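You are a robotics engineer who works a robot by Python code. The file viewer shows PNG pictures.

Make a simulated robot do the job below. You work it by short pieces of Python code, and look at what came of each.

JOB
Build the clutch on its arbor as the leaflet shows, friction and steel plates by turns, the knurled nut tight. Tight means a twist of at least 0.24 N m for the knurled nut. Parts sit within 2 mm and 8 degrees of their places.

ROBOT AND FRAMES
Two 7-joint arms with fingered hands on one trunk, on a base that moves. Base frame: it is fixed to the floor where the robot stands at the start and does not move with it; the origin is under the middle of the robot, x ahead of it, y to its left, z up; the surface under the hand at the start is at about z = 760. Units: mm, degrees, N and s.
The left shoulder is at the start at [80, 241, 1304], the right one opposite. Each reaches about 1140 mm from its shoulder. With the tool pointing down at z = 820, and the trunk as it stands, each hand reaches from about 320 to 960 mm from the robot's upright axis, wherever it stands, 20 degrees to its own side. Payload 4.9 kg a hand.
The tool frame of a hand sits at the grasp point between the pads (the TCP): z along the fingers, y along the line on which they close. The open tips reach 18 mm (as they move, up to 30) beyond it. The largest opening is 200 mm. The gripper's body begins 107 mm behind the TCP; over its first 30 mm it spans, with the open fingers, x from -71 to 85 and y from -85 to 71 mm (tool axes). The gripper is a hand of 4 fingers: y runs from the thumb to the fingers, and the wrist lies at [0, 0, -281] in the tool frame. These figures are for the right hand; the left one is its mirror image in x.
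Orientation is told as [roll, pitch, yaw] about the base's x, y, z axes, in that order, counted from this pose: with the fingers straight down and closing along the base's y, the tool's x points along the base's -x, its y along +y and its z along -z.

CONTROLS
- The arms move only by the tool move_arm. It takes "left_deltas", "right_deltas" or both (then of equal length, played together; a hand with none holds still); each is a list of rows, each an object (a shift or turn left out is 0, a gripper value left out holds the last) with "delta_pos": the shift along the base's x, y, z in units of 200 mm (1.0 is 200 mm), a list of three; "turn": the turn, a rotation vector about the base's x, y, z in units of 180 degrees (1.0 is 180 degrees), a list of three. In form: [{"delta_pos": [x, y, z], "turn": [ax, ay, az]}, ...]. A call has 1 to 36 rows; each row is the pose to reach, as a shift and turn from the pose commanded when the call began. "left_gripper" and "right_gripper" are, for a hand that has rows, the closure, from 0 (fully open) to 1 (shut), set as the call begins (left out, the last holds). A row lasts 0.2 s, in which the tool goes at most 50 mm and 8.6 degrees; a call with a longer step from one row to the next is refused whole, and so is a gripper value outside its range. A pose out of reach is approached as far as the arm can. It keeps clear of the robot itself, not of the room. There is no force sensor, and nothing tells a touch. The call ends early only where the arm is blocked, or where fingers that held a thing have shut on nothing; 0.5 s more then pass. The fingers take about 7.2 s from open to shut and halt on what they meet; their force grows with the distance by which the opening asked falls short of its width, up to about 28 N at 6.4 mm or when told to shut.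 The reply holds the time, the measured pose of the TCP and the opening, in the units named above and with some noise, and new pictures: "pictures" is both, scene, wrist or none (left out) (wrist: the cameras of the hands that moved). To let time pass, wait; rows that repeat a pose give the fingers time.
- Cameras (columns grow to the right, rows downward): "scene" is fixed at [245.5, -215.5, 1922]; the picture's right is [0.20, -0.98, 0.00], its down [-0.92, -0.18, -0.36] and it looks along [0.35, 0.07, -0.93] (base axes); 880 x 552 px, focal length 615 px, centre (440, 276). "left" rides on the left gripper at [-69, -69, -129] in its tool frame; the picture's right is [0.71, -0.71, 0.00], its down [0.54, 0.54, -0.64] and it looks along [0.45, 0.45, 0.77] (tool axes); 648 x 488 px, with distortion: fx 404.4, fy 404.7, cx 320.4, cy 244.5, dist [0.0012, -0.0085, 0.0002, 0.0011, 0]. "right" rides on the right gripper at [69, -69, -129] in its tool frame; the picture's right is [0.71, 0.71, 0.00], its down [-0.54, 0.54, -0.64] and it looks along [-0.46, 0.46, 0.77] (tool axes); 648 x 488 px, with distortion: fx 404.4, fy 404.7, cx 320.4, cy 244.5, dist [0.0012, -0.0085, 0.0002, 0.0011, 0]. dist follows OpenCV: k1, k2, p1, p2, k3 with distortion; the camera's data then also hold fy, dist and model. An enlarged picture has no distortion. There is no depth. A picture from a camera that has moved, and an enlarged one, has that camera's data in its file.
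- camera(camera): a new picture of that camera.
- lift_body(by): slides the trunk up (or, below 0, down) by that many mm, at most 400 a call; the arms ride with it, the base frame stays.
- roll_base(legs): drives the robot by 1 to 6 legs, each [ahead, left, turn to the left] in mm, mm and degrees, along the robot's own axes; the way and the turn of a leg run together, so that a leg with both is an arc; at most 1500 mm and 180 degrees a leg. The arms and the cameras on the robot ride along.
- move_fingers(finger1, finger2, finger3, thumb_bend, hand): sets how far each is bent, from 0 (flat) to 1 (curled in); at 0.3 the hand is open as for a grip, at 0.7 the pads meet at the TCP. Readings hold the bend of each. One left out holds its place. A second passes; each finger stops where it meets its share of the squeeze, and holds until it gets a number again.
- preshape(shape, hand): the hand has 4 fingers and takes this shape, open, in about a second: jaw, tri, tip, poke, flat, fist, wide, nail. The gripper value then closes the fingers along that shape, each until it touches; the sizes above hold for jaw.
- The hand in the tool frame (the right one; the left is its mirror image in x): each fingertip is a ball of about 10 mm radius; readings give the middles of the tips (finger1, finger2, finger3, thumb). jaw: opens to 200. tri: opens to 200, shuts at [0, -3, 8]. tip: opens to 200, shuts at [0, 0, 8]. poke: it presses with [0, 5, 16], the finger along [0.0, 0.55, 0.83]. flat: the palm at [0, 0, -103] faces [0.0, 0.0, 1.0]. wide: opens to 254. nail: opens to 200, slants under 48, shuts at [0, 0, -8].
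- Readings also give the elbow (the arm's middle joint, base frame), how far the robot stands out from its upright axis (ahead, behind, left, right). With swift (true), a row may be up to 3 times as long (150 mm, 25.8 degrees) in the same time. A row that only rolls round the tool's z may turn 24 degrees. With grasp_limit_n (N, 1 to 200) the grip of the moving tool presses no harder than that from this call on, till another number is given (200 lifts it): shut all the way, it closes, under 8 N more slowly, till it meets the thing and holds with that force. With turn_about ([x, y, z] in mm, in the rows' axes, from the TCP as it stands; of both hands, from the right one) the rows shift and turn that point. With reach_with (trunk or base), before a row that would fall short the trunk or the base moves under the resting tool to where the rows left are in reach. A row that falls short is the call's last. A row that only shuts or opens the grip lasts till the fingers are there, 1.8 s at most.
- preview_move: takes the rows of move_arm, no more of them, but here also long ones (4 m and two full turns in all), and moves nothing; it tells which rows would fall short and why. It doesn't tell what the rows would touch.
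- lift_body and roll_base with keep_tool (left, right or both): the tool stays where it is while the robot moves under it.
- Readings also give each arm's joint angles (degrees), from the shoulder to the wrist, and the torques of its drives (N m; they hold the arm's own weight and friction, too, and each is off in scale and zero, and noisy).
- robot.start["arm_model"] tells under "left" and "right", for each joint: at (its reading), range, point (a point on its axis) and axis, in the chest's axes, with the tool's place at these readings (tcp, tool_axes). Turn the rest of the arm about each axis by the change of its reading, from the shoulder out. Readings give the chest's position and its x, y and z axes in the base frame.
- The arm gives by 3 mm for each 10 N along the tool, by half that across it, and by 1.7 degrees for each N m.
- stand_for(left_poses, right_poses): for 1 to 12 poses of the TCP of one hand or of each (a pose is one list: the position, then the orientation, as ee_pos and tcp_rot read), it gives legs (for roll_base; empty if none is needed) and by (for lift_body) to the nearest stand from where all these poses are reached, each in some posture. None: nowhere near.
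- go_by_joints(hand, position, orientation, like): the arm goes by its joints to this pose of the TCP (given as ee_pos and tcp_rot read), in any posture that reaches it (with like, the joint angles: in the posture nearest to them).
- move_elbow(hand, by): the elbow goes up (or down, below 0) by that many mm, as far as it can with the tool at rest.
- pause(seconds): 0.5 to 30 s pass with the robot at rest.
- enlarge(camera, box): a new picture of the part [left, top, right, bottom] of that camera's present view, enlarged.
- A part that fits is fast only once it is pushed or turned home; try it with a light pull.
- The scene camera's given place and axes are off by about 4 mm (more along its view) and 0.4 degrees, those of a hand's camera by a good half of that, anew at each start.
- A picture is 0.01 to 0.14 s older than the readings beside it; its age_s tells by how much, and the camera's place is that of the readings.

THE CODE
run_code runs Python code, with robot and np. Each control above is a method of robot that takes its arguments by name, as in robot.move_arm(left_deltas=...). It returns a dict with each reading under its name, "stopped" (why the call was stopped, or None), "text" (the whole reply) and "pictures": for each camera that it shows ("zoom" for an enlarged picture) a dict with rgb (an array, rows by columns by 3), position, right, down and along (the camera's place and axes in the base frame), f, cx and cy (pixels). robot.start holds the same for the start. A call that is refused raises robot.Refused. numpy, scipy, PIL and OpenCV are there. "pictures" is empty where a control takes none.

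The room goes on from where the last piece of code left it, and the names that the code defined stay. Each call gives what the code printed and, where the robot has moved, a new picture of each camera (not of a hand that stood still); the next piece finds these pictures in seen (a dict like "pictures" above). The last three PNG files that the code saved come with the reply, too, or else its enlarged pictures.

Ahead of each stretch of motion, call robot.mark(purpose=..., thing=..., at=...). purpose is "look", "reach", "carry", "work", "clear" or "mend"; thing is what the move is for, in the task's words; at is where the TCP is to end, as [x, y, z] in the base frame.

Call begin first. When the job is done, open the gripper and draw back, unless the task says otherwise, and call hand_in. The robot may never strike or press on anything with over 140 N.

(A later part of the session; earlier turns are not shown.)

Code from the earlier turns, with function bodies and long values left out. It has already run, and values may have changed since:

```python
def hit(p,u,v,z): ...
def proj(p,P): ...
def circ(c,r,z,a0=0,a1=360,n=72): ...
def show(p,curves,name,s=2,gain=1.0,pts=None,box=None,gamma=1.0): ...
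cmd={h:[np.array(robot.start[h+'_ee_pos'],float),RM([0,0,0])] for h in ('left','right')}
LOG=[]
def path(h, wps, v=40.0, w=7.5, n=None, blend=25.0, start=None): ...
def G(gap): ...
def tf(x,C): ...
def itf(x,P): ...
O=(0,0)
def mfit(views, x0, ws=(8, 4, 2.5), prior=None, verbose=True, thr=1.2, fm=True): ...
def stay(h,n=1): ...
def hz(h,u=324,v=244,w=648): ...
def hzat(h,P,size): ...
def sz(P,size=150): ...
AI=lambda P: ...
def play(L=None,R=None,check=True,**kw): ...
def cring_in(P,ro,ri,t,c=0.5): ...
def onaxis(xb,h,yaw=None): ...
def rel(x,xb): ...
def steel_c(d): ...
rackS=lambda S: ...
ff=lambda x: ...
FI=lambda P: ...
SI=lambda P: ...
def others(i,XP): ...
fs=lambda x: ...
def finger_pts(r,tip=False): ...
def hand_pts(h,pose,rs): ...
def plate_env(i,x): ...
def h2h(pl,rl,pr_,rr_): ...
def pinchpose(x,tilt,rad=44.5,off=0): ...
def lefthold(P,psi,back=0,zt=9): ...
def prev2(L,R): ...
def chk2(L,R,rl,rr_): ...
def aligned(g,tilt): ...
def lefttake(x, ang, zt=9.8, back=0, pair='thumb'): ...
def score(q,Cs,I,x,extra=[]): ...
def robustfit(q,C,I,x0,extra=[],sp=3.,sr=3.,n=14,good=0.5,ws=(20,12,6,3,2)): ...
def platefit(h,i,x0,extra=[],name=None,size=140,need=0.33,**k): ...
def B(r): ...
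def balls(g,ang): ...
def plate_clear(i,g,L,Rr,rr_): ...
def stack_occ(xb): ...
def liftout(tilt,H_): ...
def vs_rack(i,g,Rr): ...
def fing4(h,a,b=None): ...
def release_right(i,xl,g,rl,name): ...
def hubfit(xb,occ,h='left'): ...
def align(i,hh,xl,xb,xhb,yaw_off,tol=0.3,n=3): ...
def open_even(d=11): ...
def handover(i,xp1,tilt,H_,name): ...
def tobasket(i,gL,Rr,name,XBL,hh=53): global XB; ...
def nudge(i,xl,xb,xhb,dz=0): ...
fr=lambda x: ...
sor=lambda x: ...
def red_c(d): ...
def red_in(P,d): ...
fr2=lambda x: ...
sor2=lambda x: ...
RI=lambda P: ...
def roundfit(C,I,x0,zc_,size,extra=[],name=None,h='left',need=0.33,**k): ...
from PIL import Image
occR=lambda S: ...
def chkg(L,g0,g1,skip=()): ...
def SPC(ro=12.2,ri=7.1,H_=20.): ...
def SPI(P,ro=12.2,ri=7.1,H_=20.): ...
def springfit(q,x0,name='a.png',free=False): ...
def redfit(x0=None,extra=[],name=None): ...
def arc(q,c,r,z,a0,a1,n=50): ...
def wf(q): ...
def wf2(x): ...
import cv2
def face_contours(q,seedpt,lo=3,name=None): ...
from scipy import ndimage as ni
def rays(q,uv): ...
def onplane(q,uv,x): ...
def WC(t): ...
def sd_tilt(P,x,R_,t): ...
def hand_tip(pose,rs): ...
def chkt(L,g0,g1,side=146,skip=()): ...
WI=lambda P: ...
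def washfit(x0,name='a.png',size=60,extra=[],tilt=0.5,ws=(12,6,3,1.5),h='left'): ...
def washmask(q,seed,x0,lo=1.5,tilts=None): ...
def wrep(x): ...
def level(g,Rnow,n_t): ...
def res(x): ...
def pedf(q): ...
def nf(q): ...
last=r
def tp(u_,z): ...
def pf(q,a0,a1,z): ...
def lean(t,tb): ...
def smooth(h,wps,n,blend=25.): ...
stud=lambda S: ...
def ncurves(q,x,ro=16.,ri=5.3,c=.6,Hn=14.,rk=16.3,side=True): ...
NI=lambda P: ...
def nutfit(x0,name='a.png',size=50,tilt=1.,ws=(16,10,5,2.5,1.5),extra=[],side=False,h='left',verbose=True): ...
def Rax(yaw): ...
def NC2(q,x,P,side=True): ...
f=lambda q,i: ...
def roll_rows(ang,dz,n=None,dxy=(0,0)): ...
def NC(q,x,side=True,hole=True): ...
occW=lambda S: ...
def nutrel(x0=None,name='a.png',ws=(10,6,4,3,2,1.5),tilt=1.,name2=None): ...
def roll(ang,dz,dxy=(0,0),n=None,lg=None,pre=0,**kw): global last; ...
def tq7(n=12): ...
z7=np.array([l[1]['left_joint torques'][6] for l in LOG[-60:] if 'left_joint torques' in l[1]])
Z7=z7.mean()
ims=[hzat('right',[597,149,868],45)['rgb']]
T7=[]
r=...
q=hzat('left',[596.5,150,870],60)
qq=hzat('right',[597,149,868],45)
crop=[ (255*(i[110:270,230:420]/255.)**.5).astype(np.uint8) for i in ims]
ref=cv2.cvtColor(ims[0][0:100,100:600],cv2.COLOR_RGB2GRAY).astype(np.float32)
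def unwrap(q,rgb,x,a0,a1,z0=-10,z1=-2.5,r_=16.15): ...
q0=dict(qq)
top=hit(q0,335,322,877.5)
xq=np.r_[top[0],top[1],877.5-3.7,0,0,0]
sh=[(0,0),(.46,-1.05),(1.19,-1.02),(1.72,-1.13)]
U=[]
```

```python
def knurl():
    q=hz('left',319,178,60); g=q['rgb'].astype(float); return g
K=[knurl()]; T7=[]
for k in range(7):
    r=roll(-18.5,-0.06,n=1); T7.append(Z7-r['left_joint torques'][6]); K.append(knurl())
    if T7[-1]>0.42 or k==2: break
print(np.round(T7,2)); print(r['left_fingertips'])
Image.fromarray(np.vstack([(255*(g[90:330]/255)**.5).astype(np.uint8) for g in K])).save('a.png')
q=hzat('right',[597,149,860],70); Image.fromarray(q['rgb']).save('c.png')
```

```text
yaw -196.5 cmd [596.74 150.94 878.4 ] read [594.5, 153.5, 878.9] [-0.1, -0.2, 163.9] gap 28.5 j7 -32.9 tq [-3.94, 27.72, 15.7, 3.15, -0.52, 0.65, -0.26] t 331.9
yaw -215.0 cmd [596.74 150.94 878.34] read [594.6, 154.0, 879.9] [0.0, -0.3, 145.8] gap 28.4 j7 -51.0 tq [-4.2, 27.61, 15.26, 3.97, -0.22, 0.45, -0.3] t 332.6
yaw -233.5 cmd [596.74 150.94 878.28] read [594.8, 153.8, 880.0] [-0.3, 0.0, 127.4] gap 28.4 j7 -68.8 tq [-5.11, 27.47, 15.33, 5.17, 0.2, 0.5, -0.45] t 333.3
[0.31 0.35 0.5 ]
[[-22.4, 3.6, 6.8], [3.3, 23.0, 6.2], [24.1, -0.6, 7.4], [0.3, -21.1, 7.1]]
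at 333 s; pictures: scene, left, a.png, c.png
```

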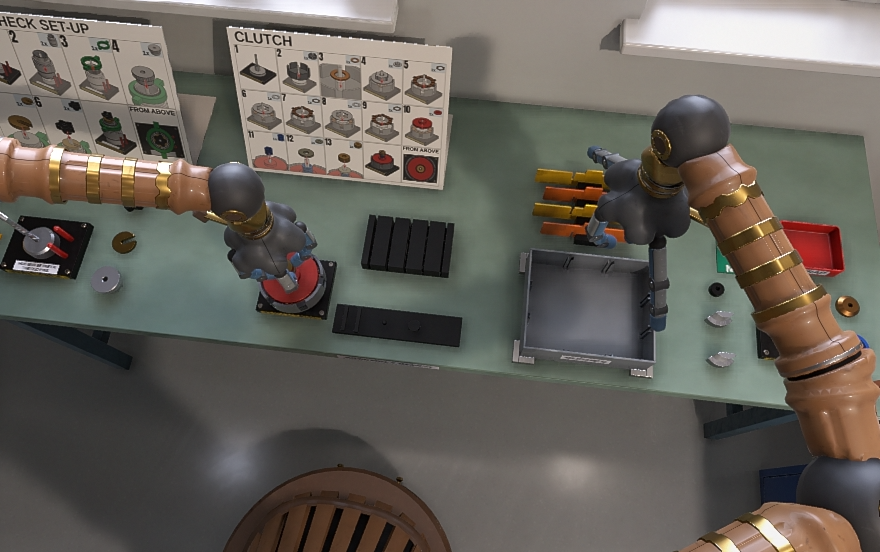

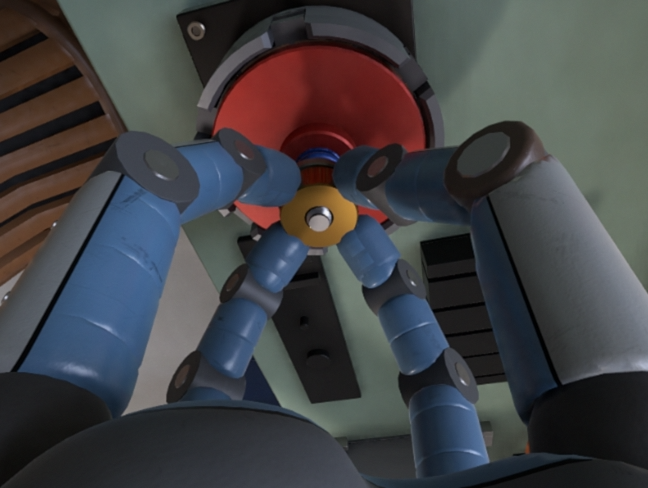

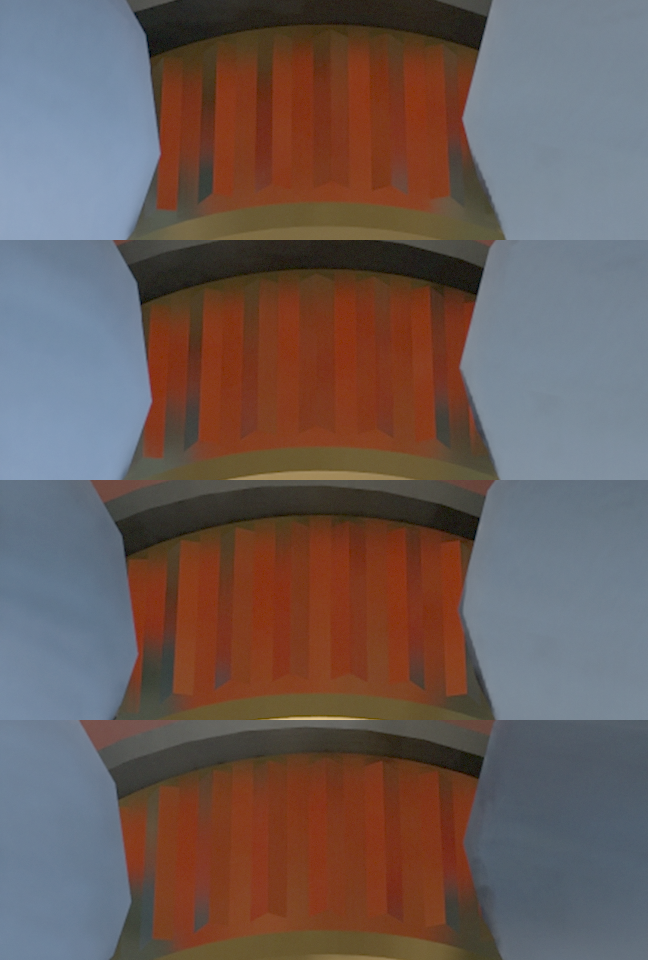

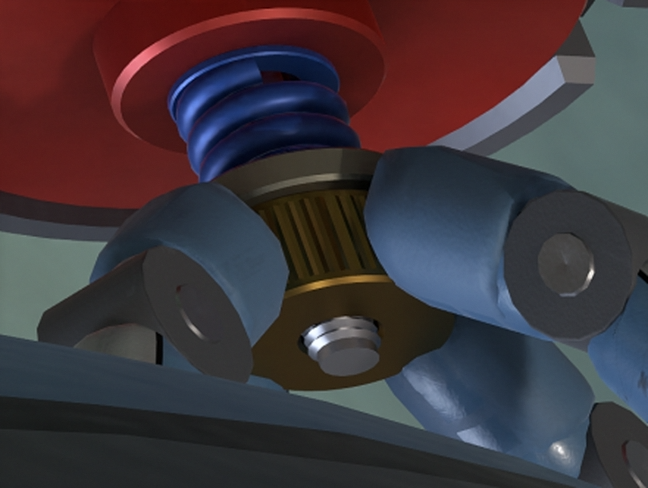

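```python
robot.mark(purpose='clear',thing='knurled nut',at=[596.5,150.8,915.])
r=play(L=stay('left',1),lg=G(50))
pa,Rr=cmd['left'][0].copy(),cmd['left'][1].copy()
r=play(L=[(pa+[0,0,d],Rr) for d in (6,18,30,36)],lg=G(80))
xp=redfit(x0=np.array([596.5,151,816,0.2,-0.25,8]),extra=[occW,lambda S:cring_in(S-np.array([596.6,150.5,860]),16.5,0,14)])
xnF,q=nutfit(onaxis(xp,57.3),ws=(16,10,6,4,3,2,1.5),tilt=30,name='a.png',size=70,extra=[lambda S:AI(itf(onaxis(xp,-29),S))])
xwF,q=washfit(onaxis(xp,44.05),tilt=30,size=70,name='b.png',extra=[lambda S:NI(itf(xnF,S))],ws=(6,3,1.5))
print('nut',rel(xnF,xp),'washer',rel(xwF,xp))
q=hzat('right',[597,149,835],150); show(q,[],'c.png',gamma=.6,s=1.5)
```

```text
left cmd [596.74 150.94 878.28] [ -0.32  -0.01 126.5 ] | read [594.5, 152.4, 880.3] [-0.4, 0.0, 126.5] gap 51.0 bend [0.6, 0.6, 0.6, 0.6]
   tips [[-33.7, 0.3, 7.9], [1.4, 33.3, 8.9], [33.6, 0.0, 7.8], [0.1, -34.9, 7.4]] 
   q [41.7, 93.3, -111.4, 114.8, 83.1, -69.2, -69.7] tq [-1.29, 27.35, 12.58, 2.3, -0.17, 0.01, 0.02]
t 334.5 stopped None
left cmd [596.74 150.94 914.28] [ -0.32  -0.01 126.5 ] | read [594.2, 152.5, 915.9] [-0.4, 0.0, 126.5] gap 80.2 bend [0.54, 0.54, 0.54, 0.54]
   tips [[-49.2, 0.3, 7.8], [-0.3, 50.1, 8.0], [48.7, 0.4, 8.2], [-0.2, -49.0, 7.9]] 
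   q [42.4, 95.8, -108.6, 116.1, 86.4, -70.8, -70.1] tq [-2.26, 27.58, 12.45, 2.28, -0.1, 0.01, 0.08]
t 335.8 stopped None
fit [596.01 151.96 816.2    0.2   -0.25   8.  ] n 257 med 0.29 
  sd [0.02 0.03 0.09 0.   0.   0.02]
fit [596.36 155.54 879.25   3.51  -0.25   8.  ] n 168 med 0.33 
  sd [0.01 0.06 0.13 0.12 0.02 0.02]
washer [595.73 151.55 859.72   0.2   -0.25   8.  ] score 0.7
nut [ 1.15  3.68 63.04  3.28 -0.46 -0.01] washer [-0.12 -0.25 43.52 -0.    0.    0.  ]
at 336 s; pictures: scene, left, a.png, b.png, c.png
```

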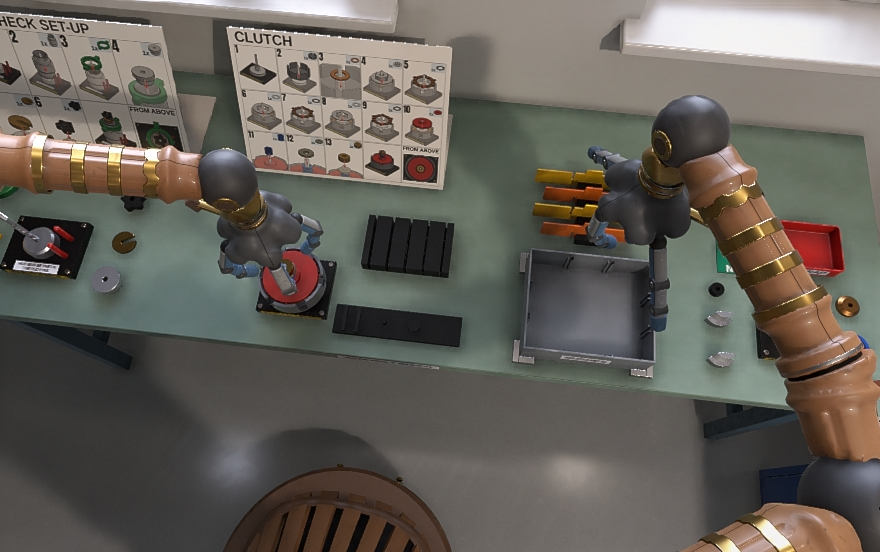

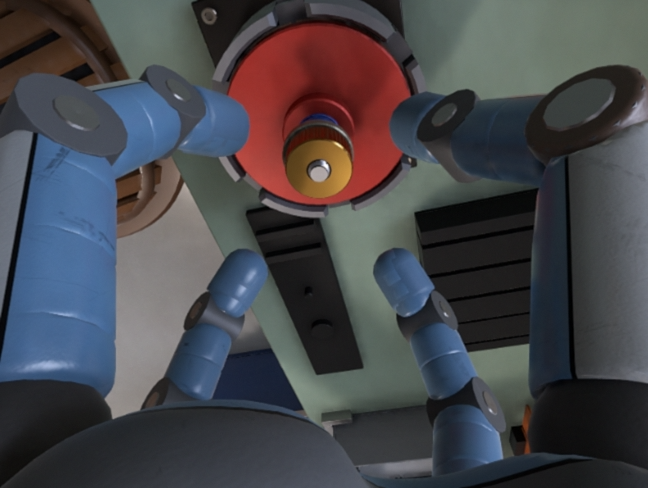

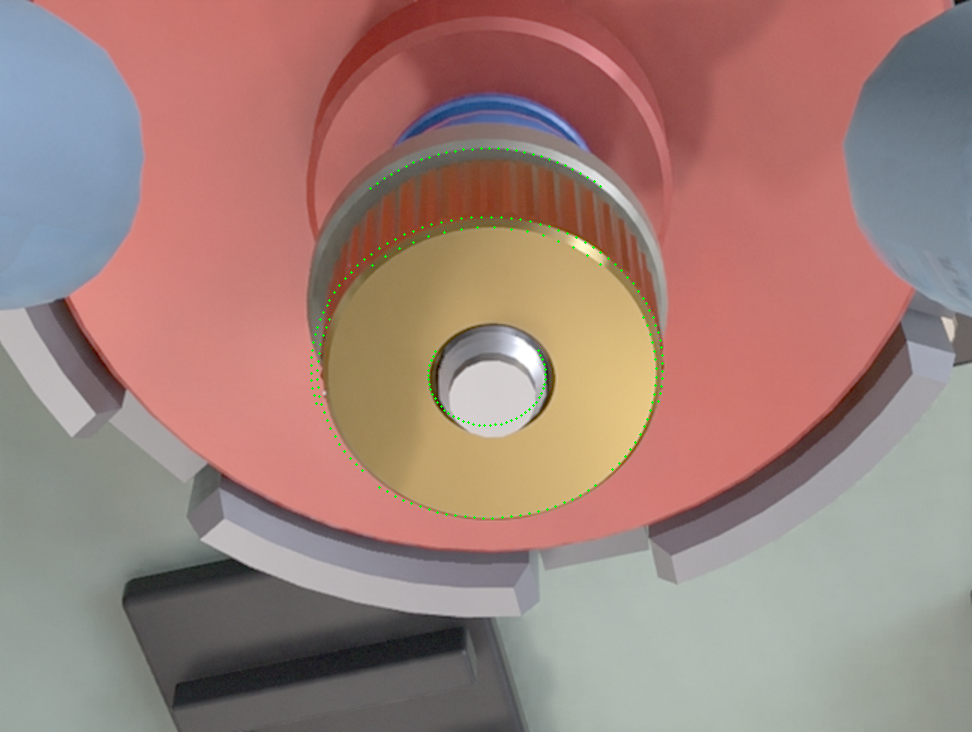

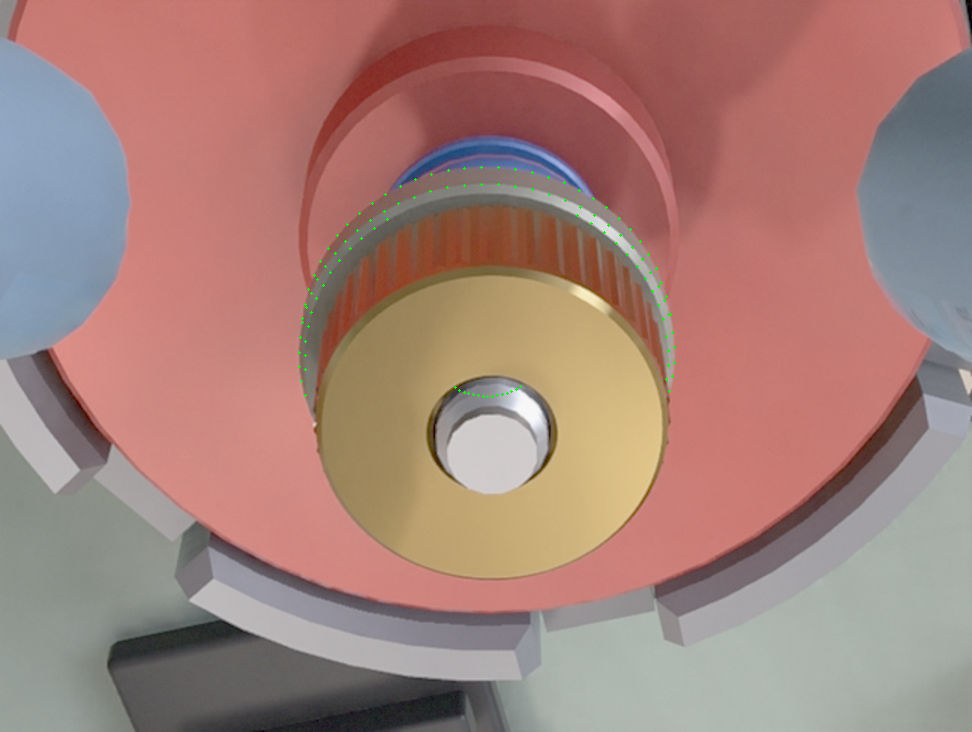

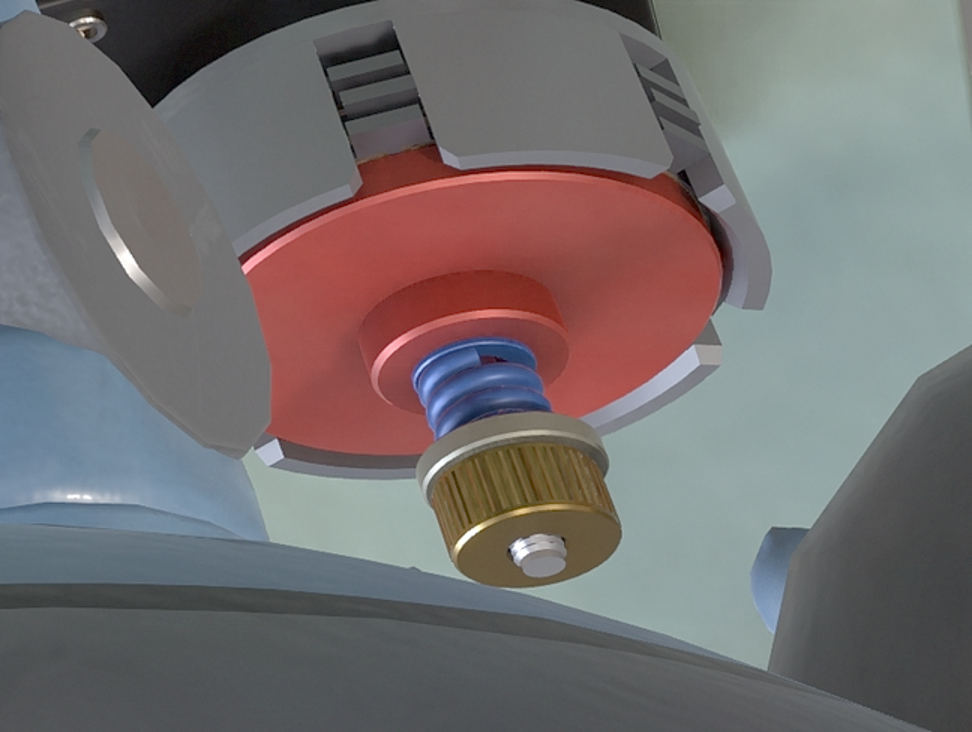

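```python
x0=onaxis(xp,57.0); q=hzat('left',x0[:3],60)
def fN(x):
    X=np.r_[x,0.2,-.25,0]; cam=itf(X,np.array(q['position'],float)); a=np.degrees(np.arctan2(cam[1],cam[0]))
    return [tf(X,c) for c in (circ(O,15.37,.69,a-130,a+130,70),circ(O,16,0,a+130,a+230,30),circ(O,5.96,.69,a-120,a+120,30))]
x=mfit([(q,fN,lambda x:[])],x0[:3]+[.3,0,0],ws=(6,4,2.5,1.5)); print('nut rim rel plate',rel(np.r_[x,.2,-.25,0],xp)); show(q,fN(x),'a.png',gamma=.5,s=1.5)
pa,Rr=cmd['left'][0].copy(),cmd['left'][1].copy()
end=np.array([560.,260.,1040.])
L=path('left',[(pa+[0,0,55],None),(end,None)],v=22,blend=25)
assert chkg(L,80,130,skip=('nut',))>15
robot.mark(purpose='clear',thing='clutch',at=[float(v) for v in end])
r=play(L=L,R=stay('right',1),lg=G(130),rg=G(65))
s=sz([597,149,830],170); Image.fromarray(s['rgb']).save('b.png')
now=robot.camera(camera='scene')['pictures']['scene']['rgb']
Image.fromarray(np.vstack([robot.start['pictures']['scene']['rgb'],now])).save('c.png')
```

```text
fit [596.37 152.38 873.68] n 130 med 0.23 
  sd [0.01 0.04 0.07]
nut rim rel plate [ 0.69  0.53 57.48  0.   -0.   -8.  ]
clear {'stud': 46.8, 'spring': 59.2, 'washer': 52.3}
left cmd [ 560.  260. 1040.] [ -0.32  -0.01 126.5 ] | read [557.7, 261.9, 1040.8] [-0.2, 0.0, 126.5] gap 128.4 bend [0.44, 0.44, 0.44, 0.45]
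   tips [[-74.4, 0.2, 8.3], [-0.1, 73.5, 8.0], [74.2, -0.2, 8.4], [0.3, -73.8, 8.6]] 
   q [60.7, 105.4, -96.7, 124.9, 98.5, -75.8, -81.2] tq [-2.36, 24.8, 12.21, -0.84, -0.09, -0.07, 0.08]
right cmd [ 690. -410. 1055.] [ 0.  0. 25.] | read [686.2, -406.6, 1057.8] [-0.1, 0.1, 24.9] gap 65.4 bend [0.0, 0.57, 0.0, 0.57]
   tips [[146.1, -1.1, -13.0], [-0.8, 41.5, 7.8], [-146.1, -0.6, -13.1], [-0.1, -42.2, 7.5]] 
   q [61.7, 86.4, -81.9, 98.5, -92.7, 98.5, 101.5] tq [-0.38, 39.21, 19.04, -2.18, 0.46, 0.06, 0.62]
t 338.2 stopped None
at 338 s; pictures: scene, right, left, a.png, b.png, c.png
```

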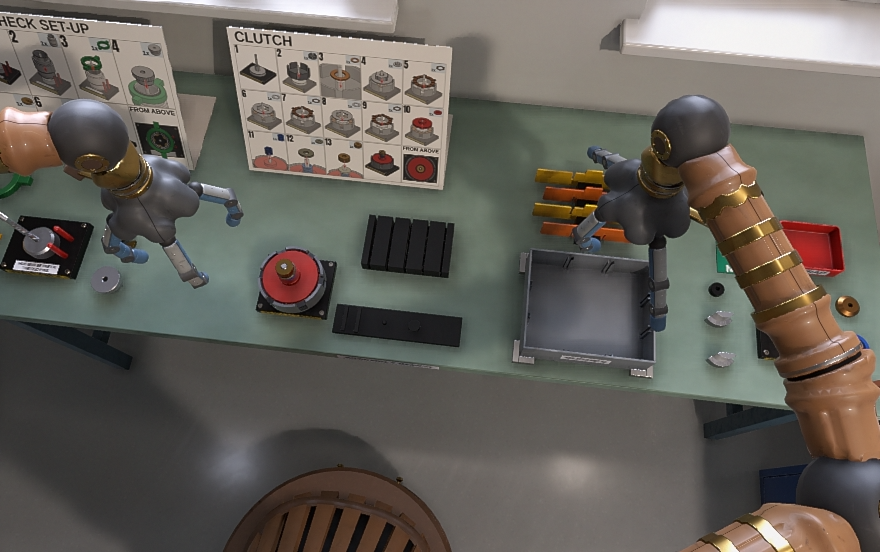

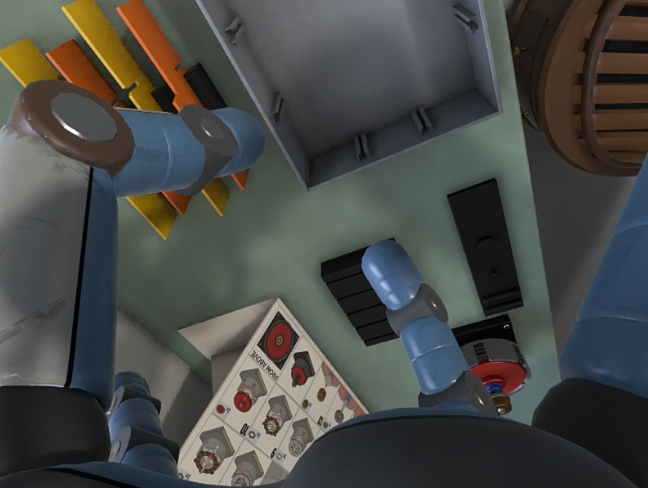

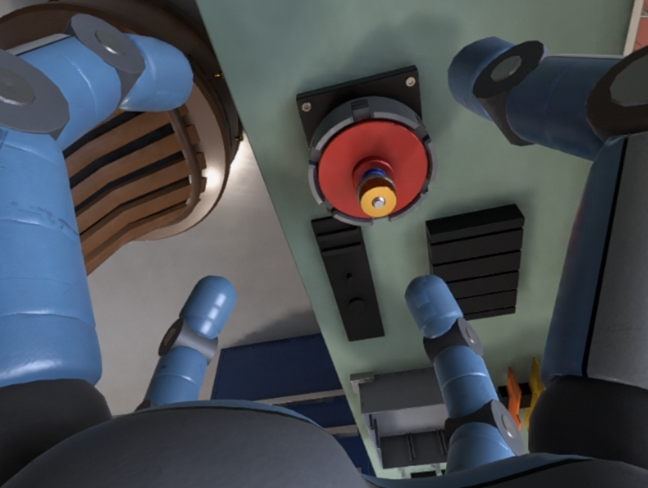

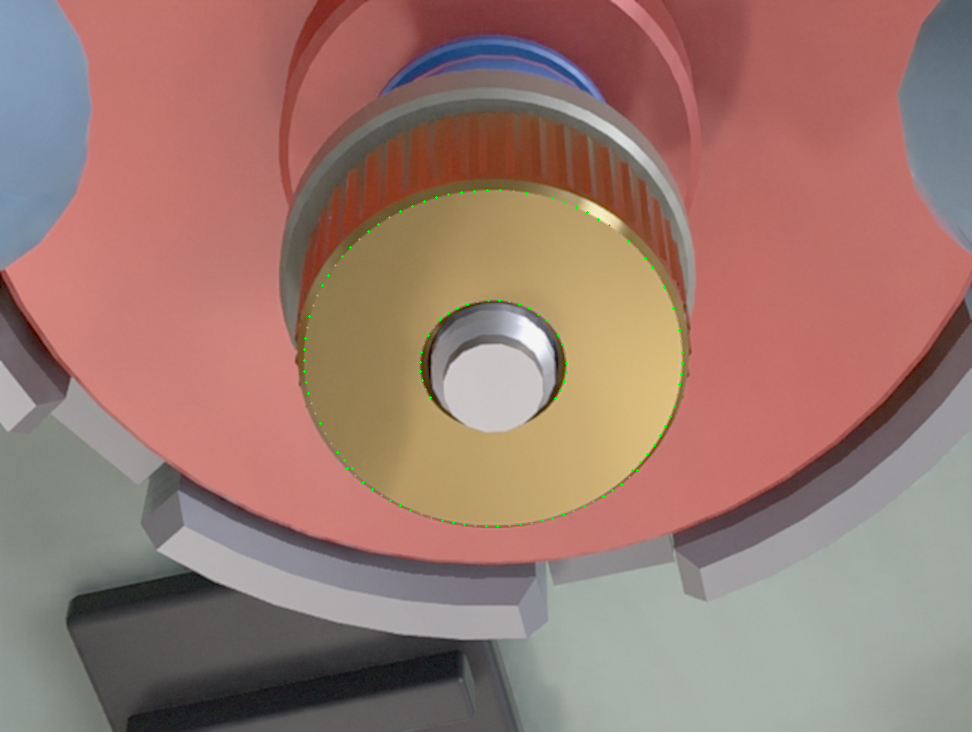

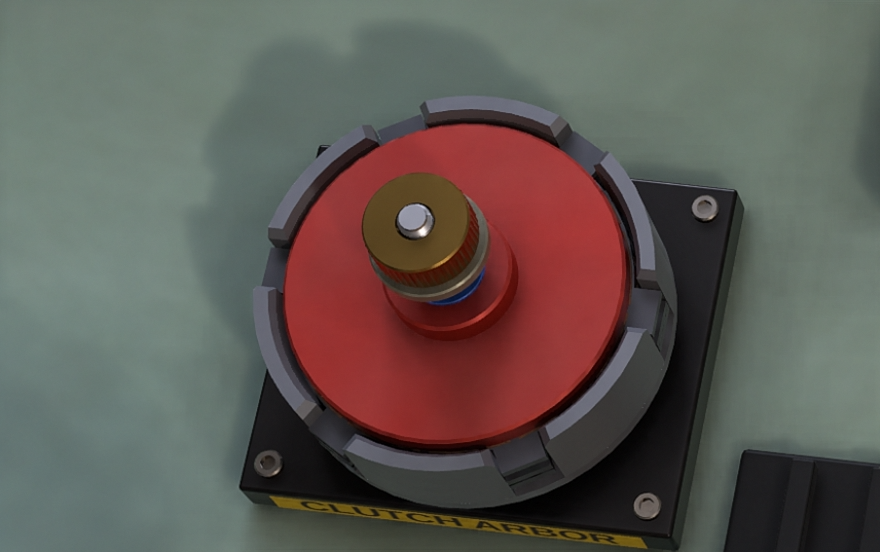

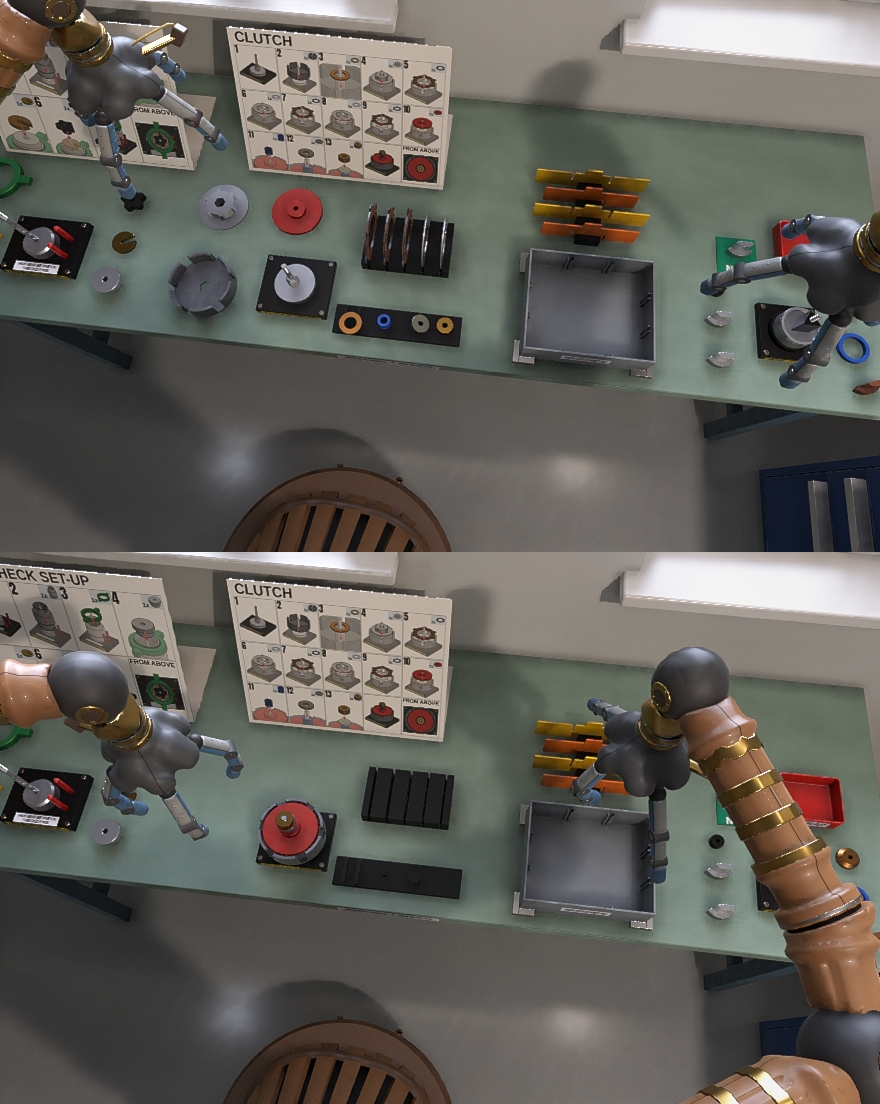

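Request:
hand_in()

```text
Handed in.
```

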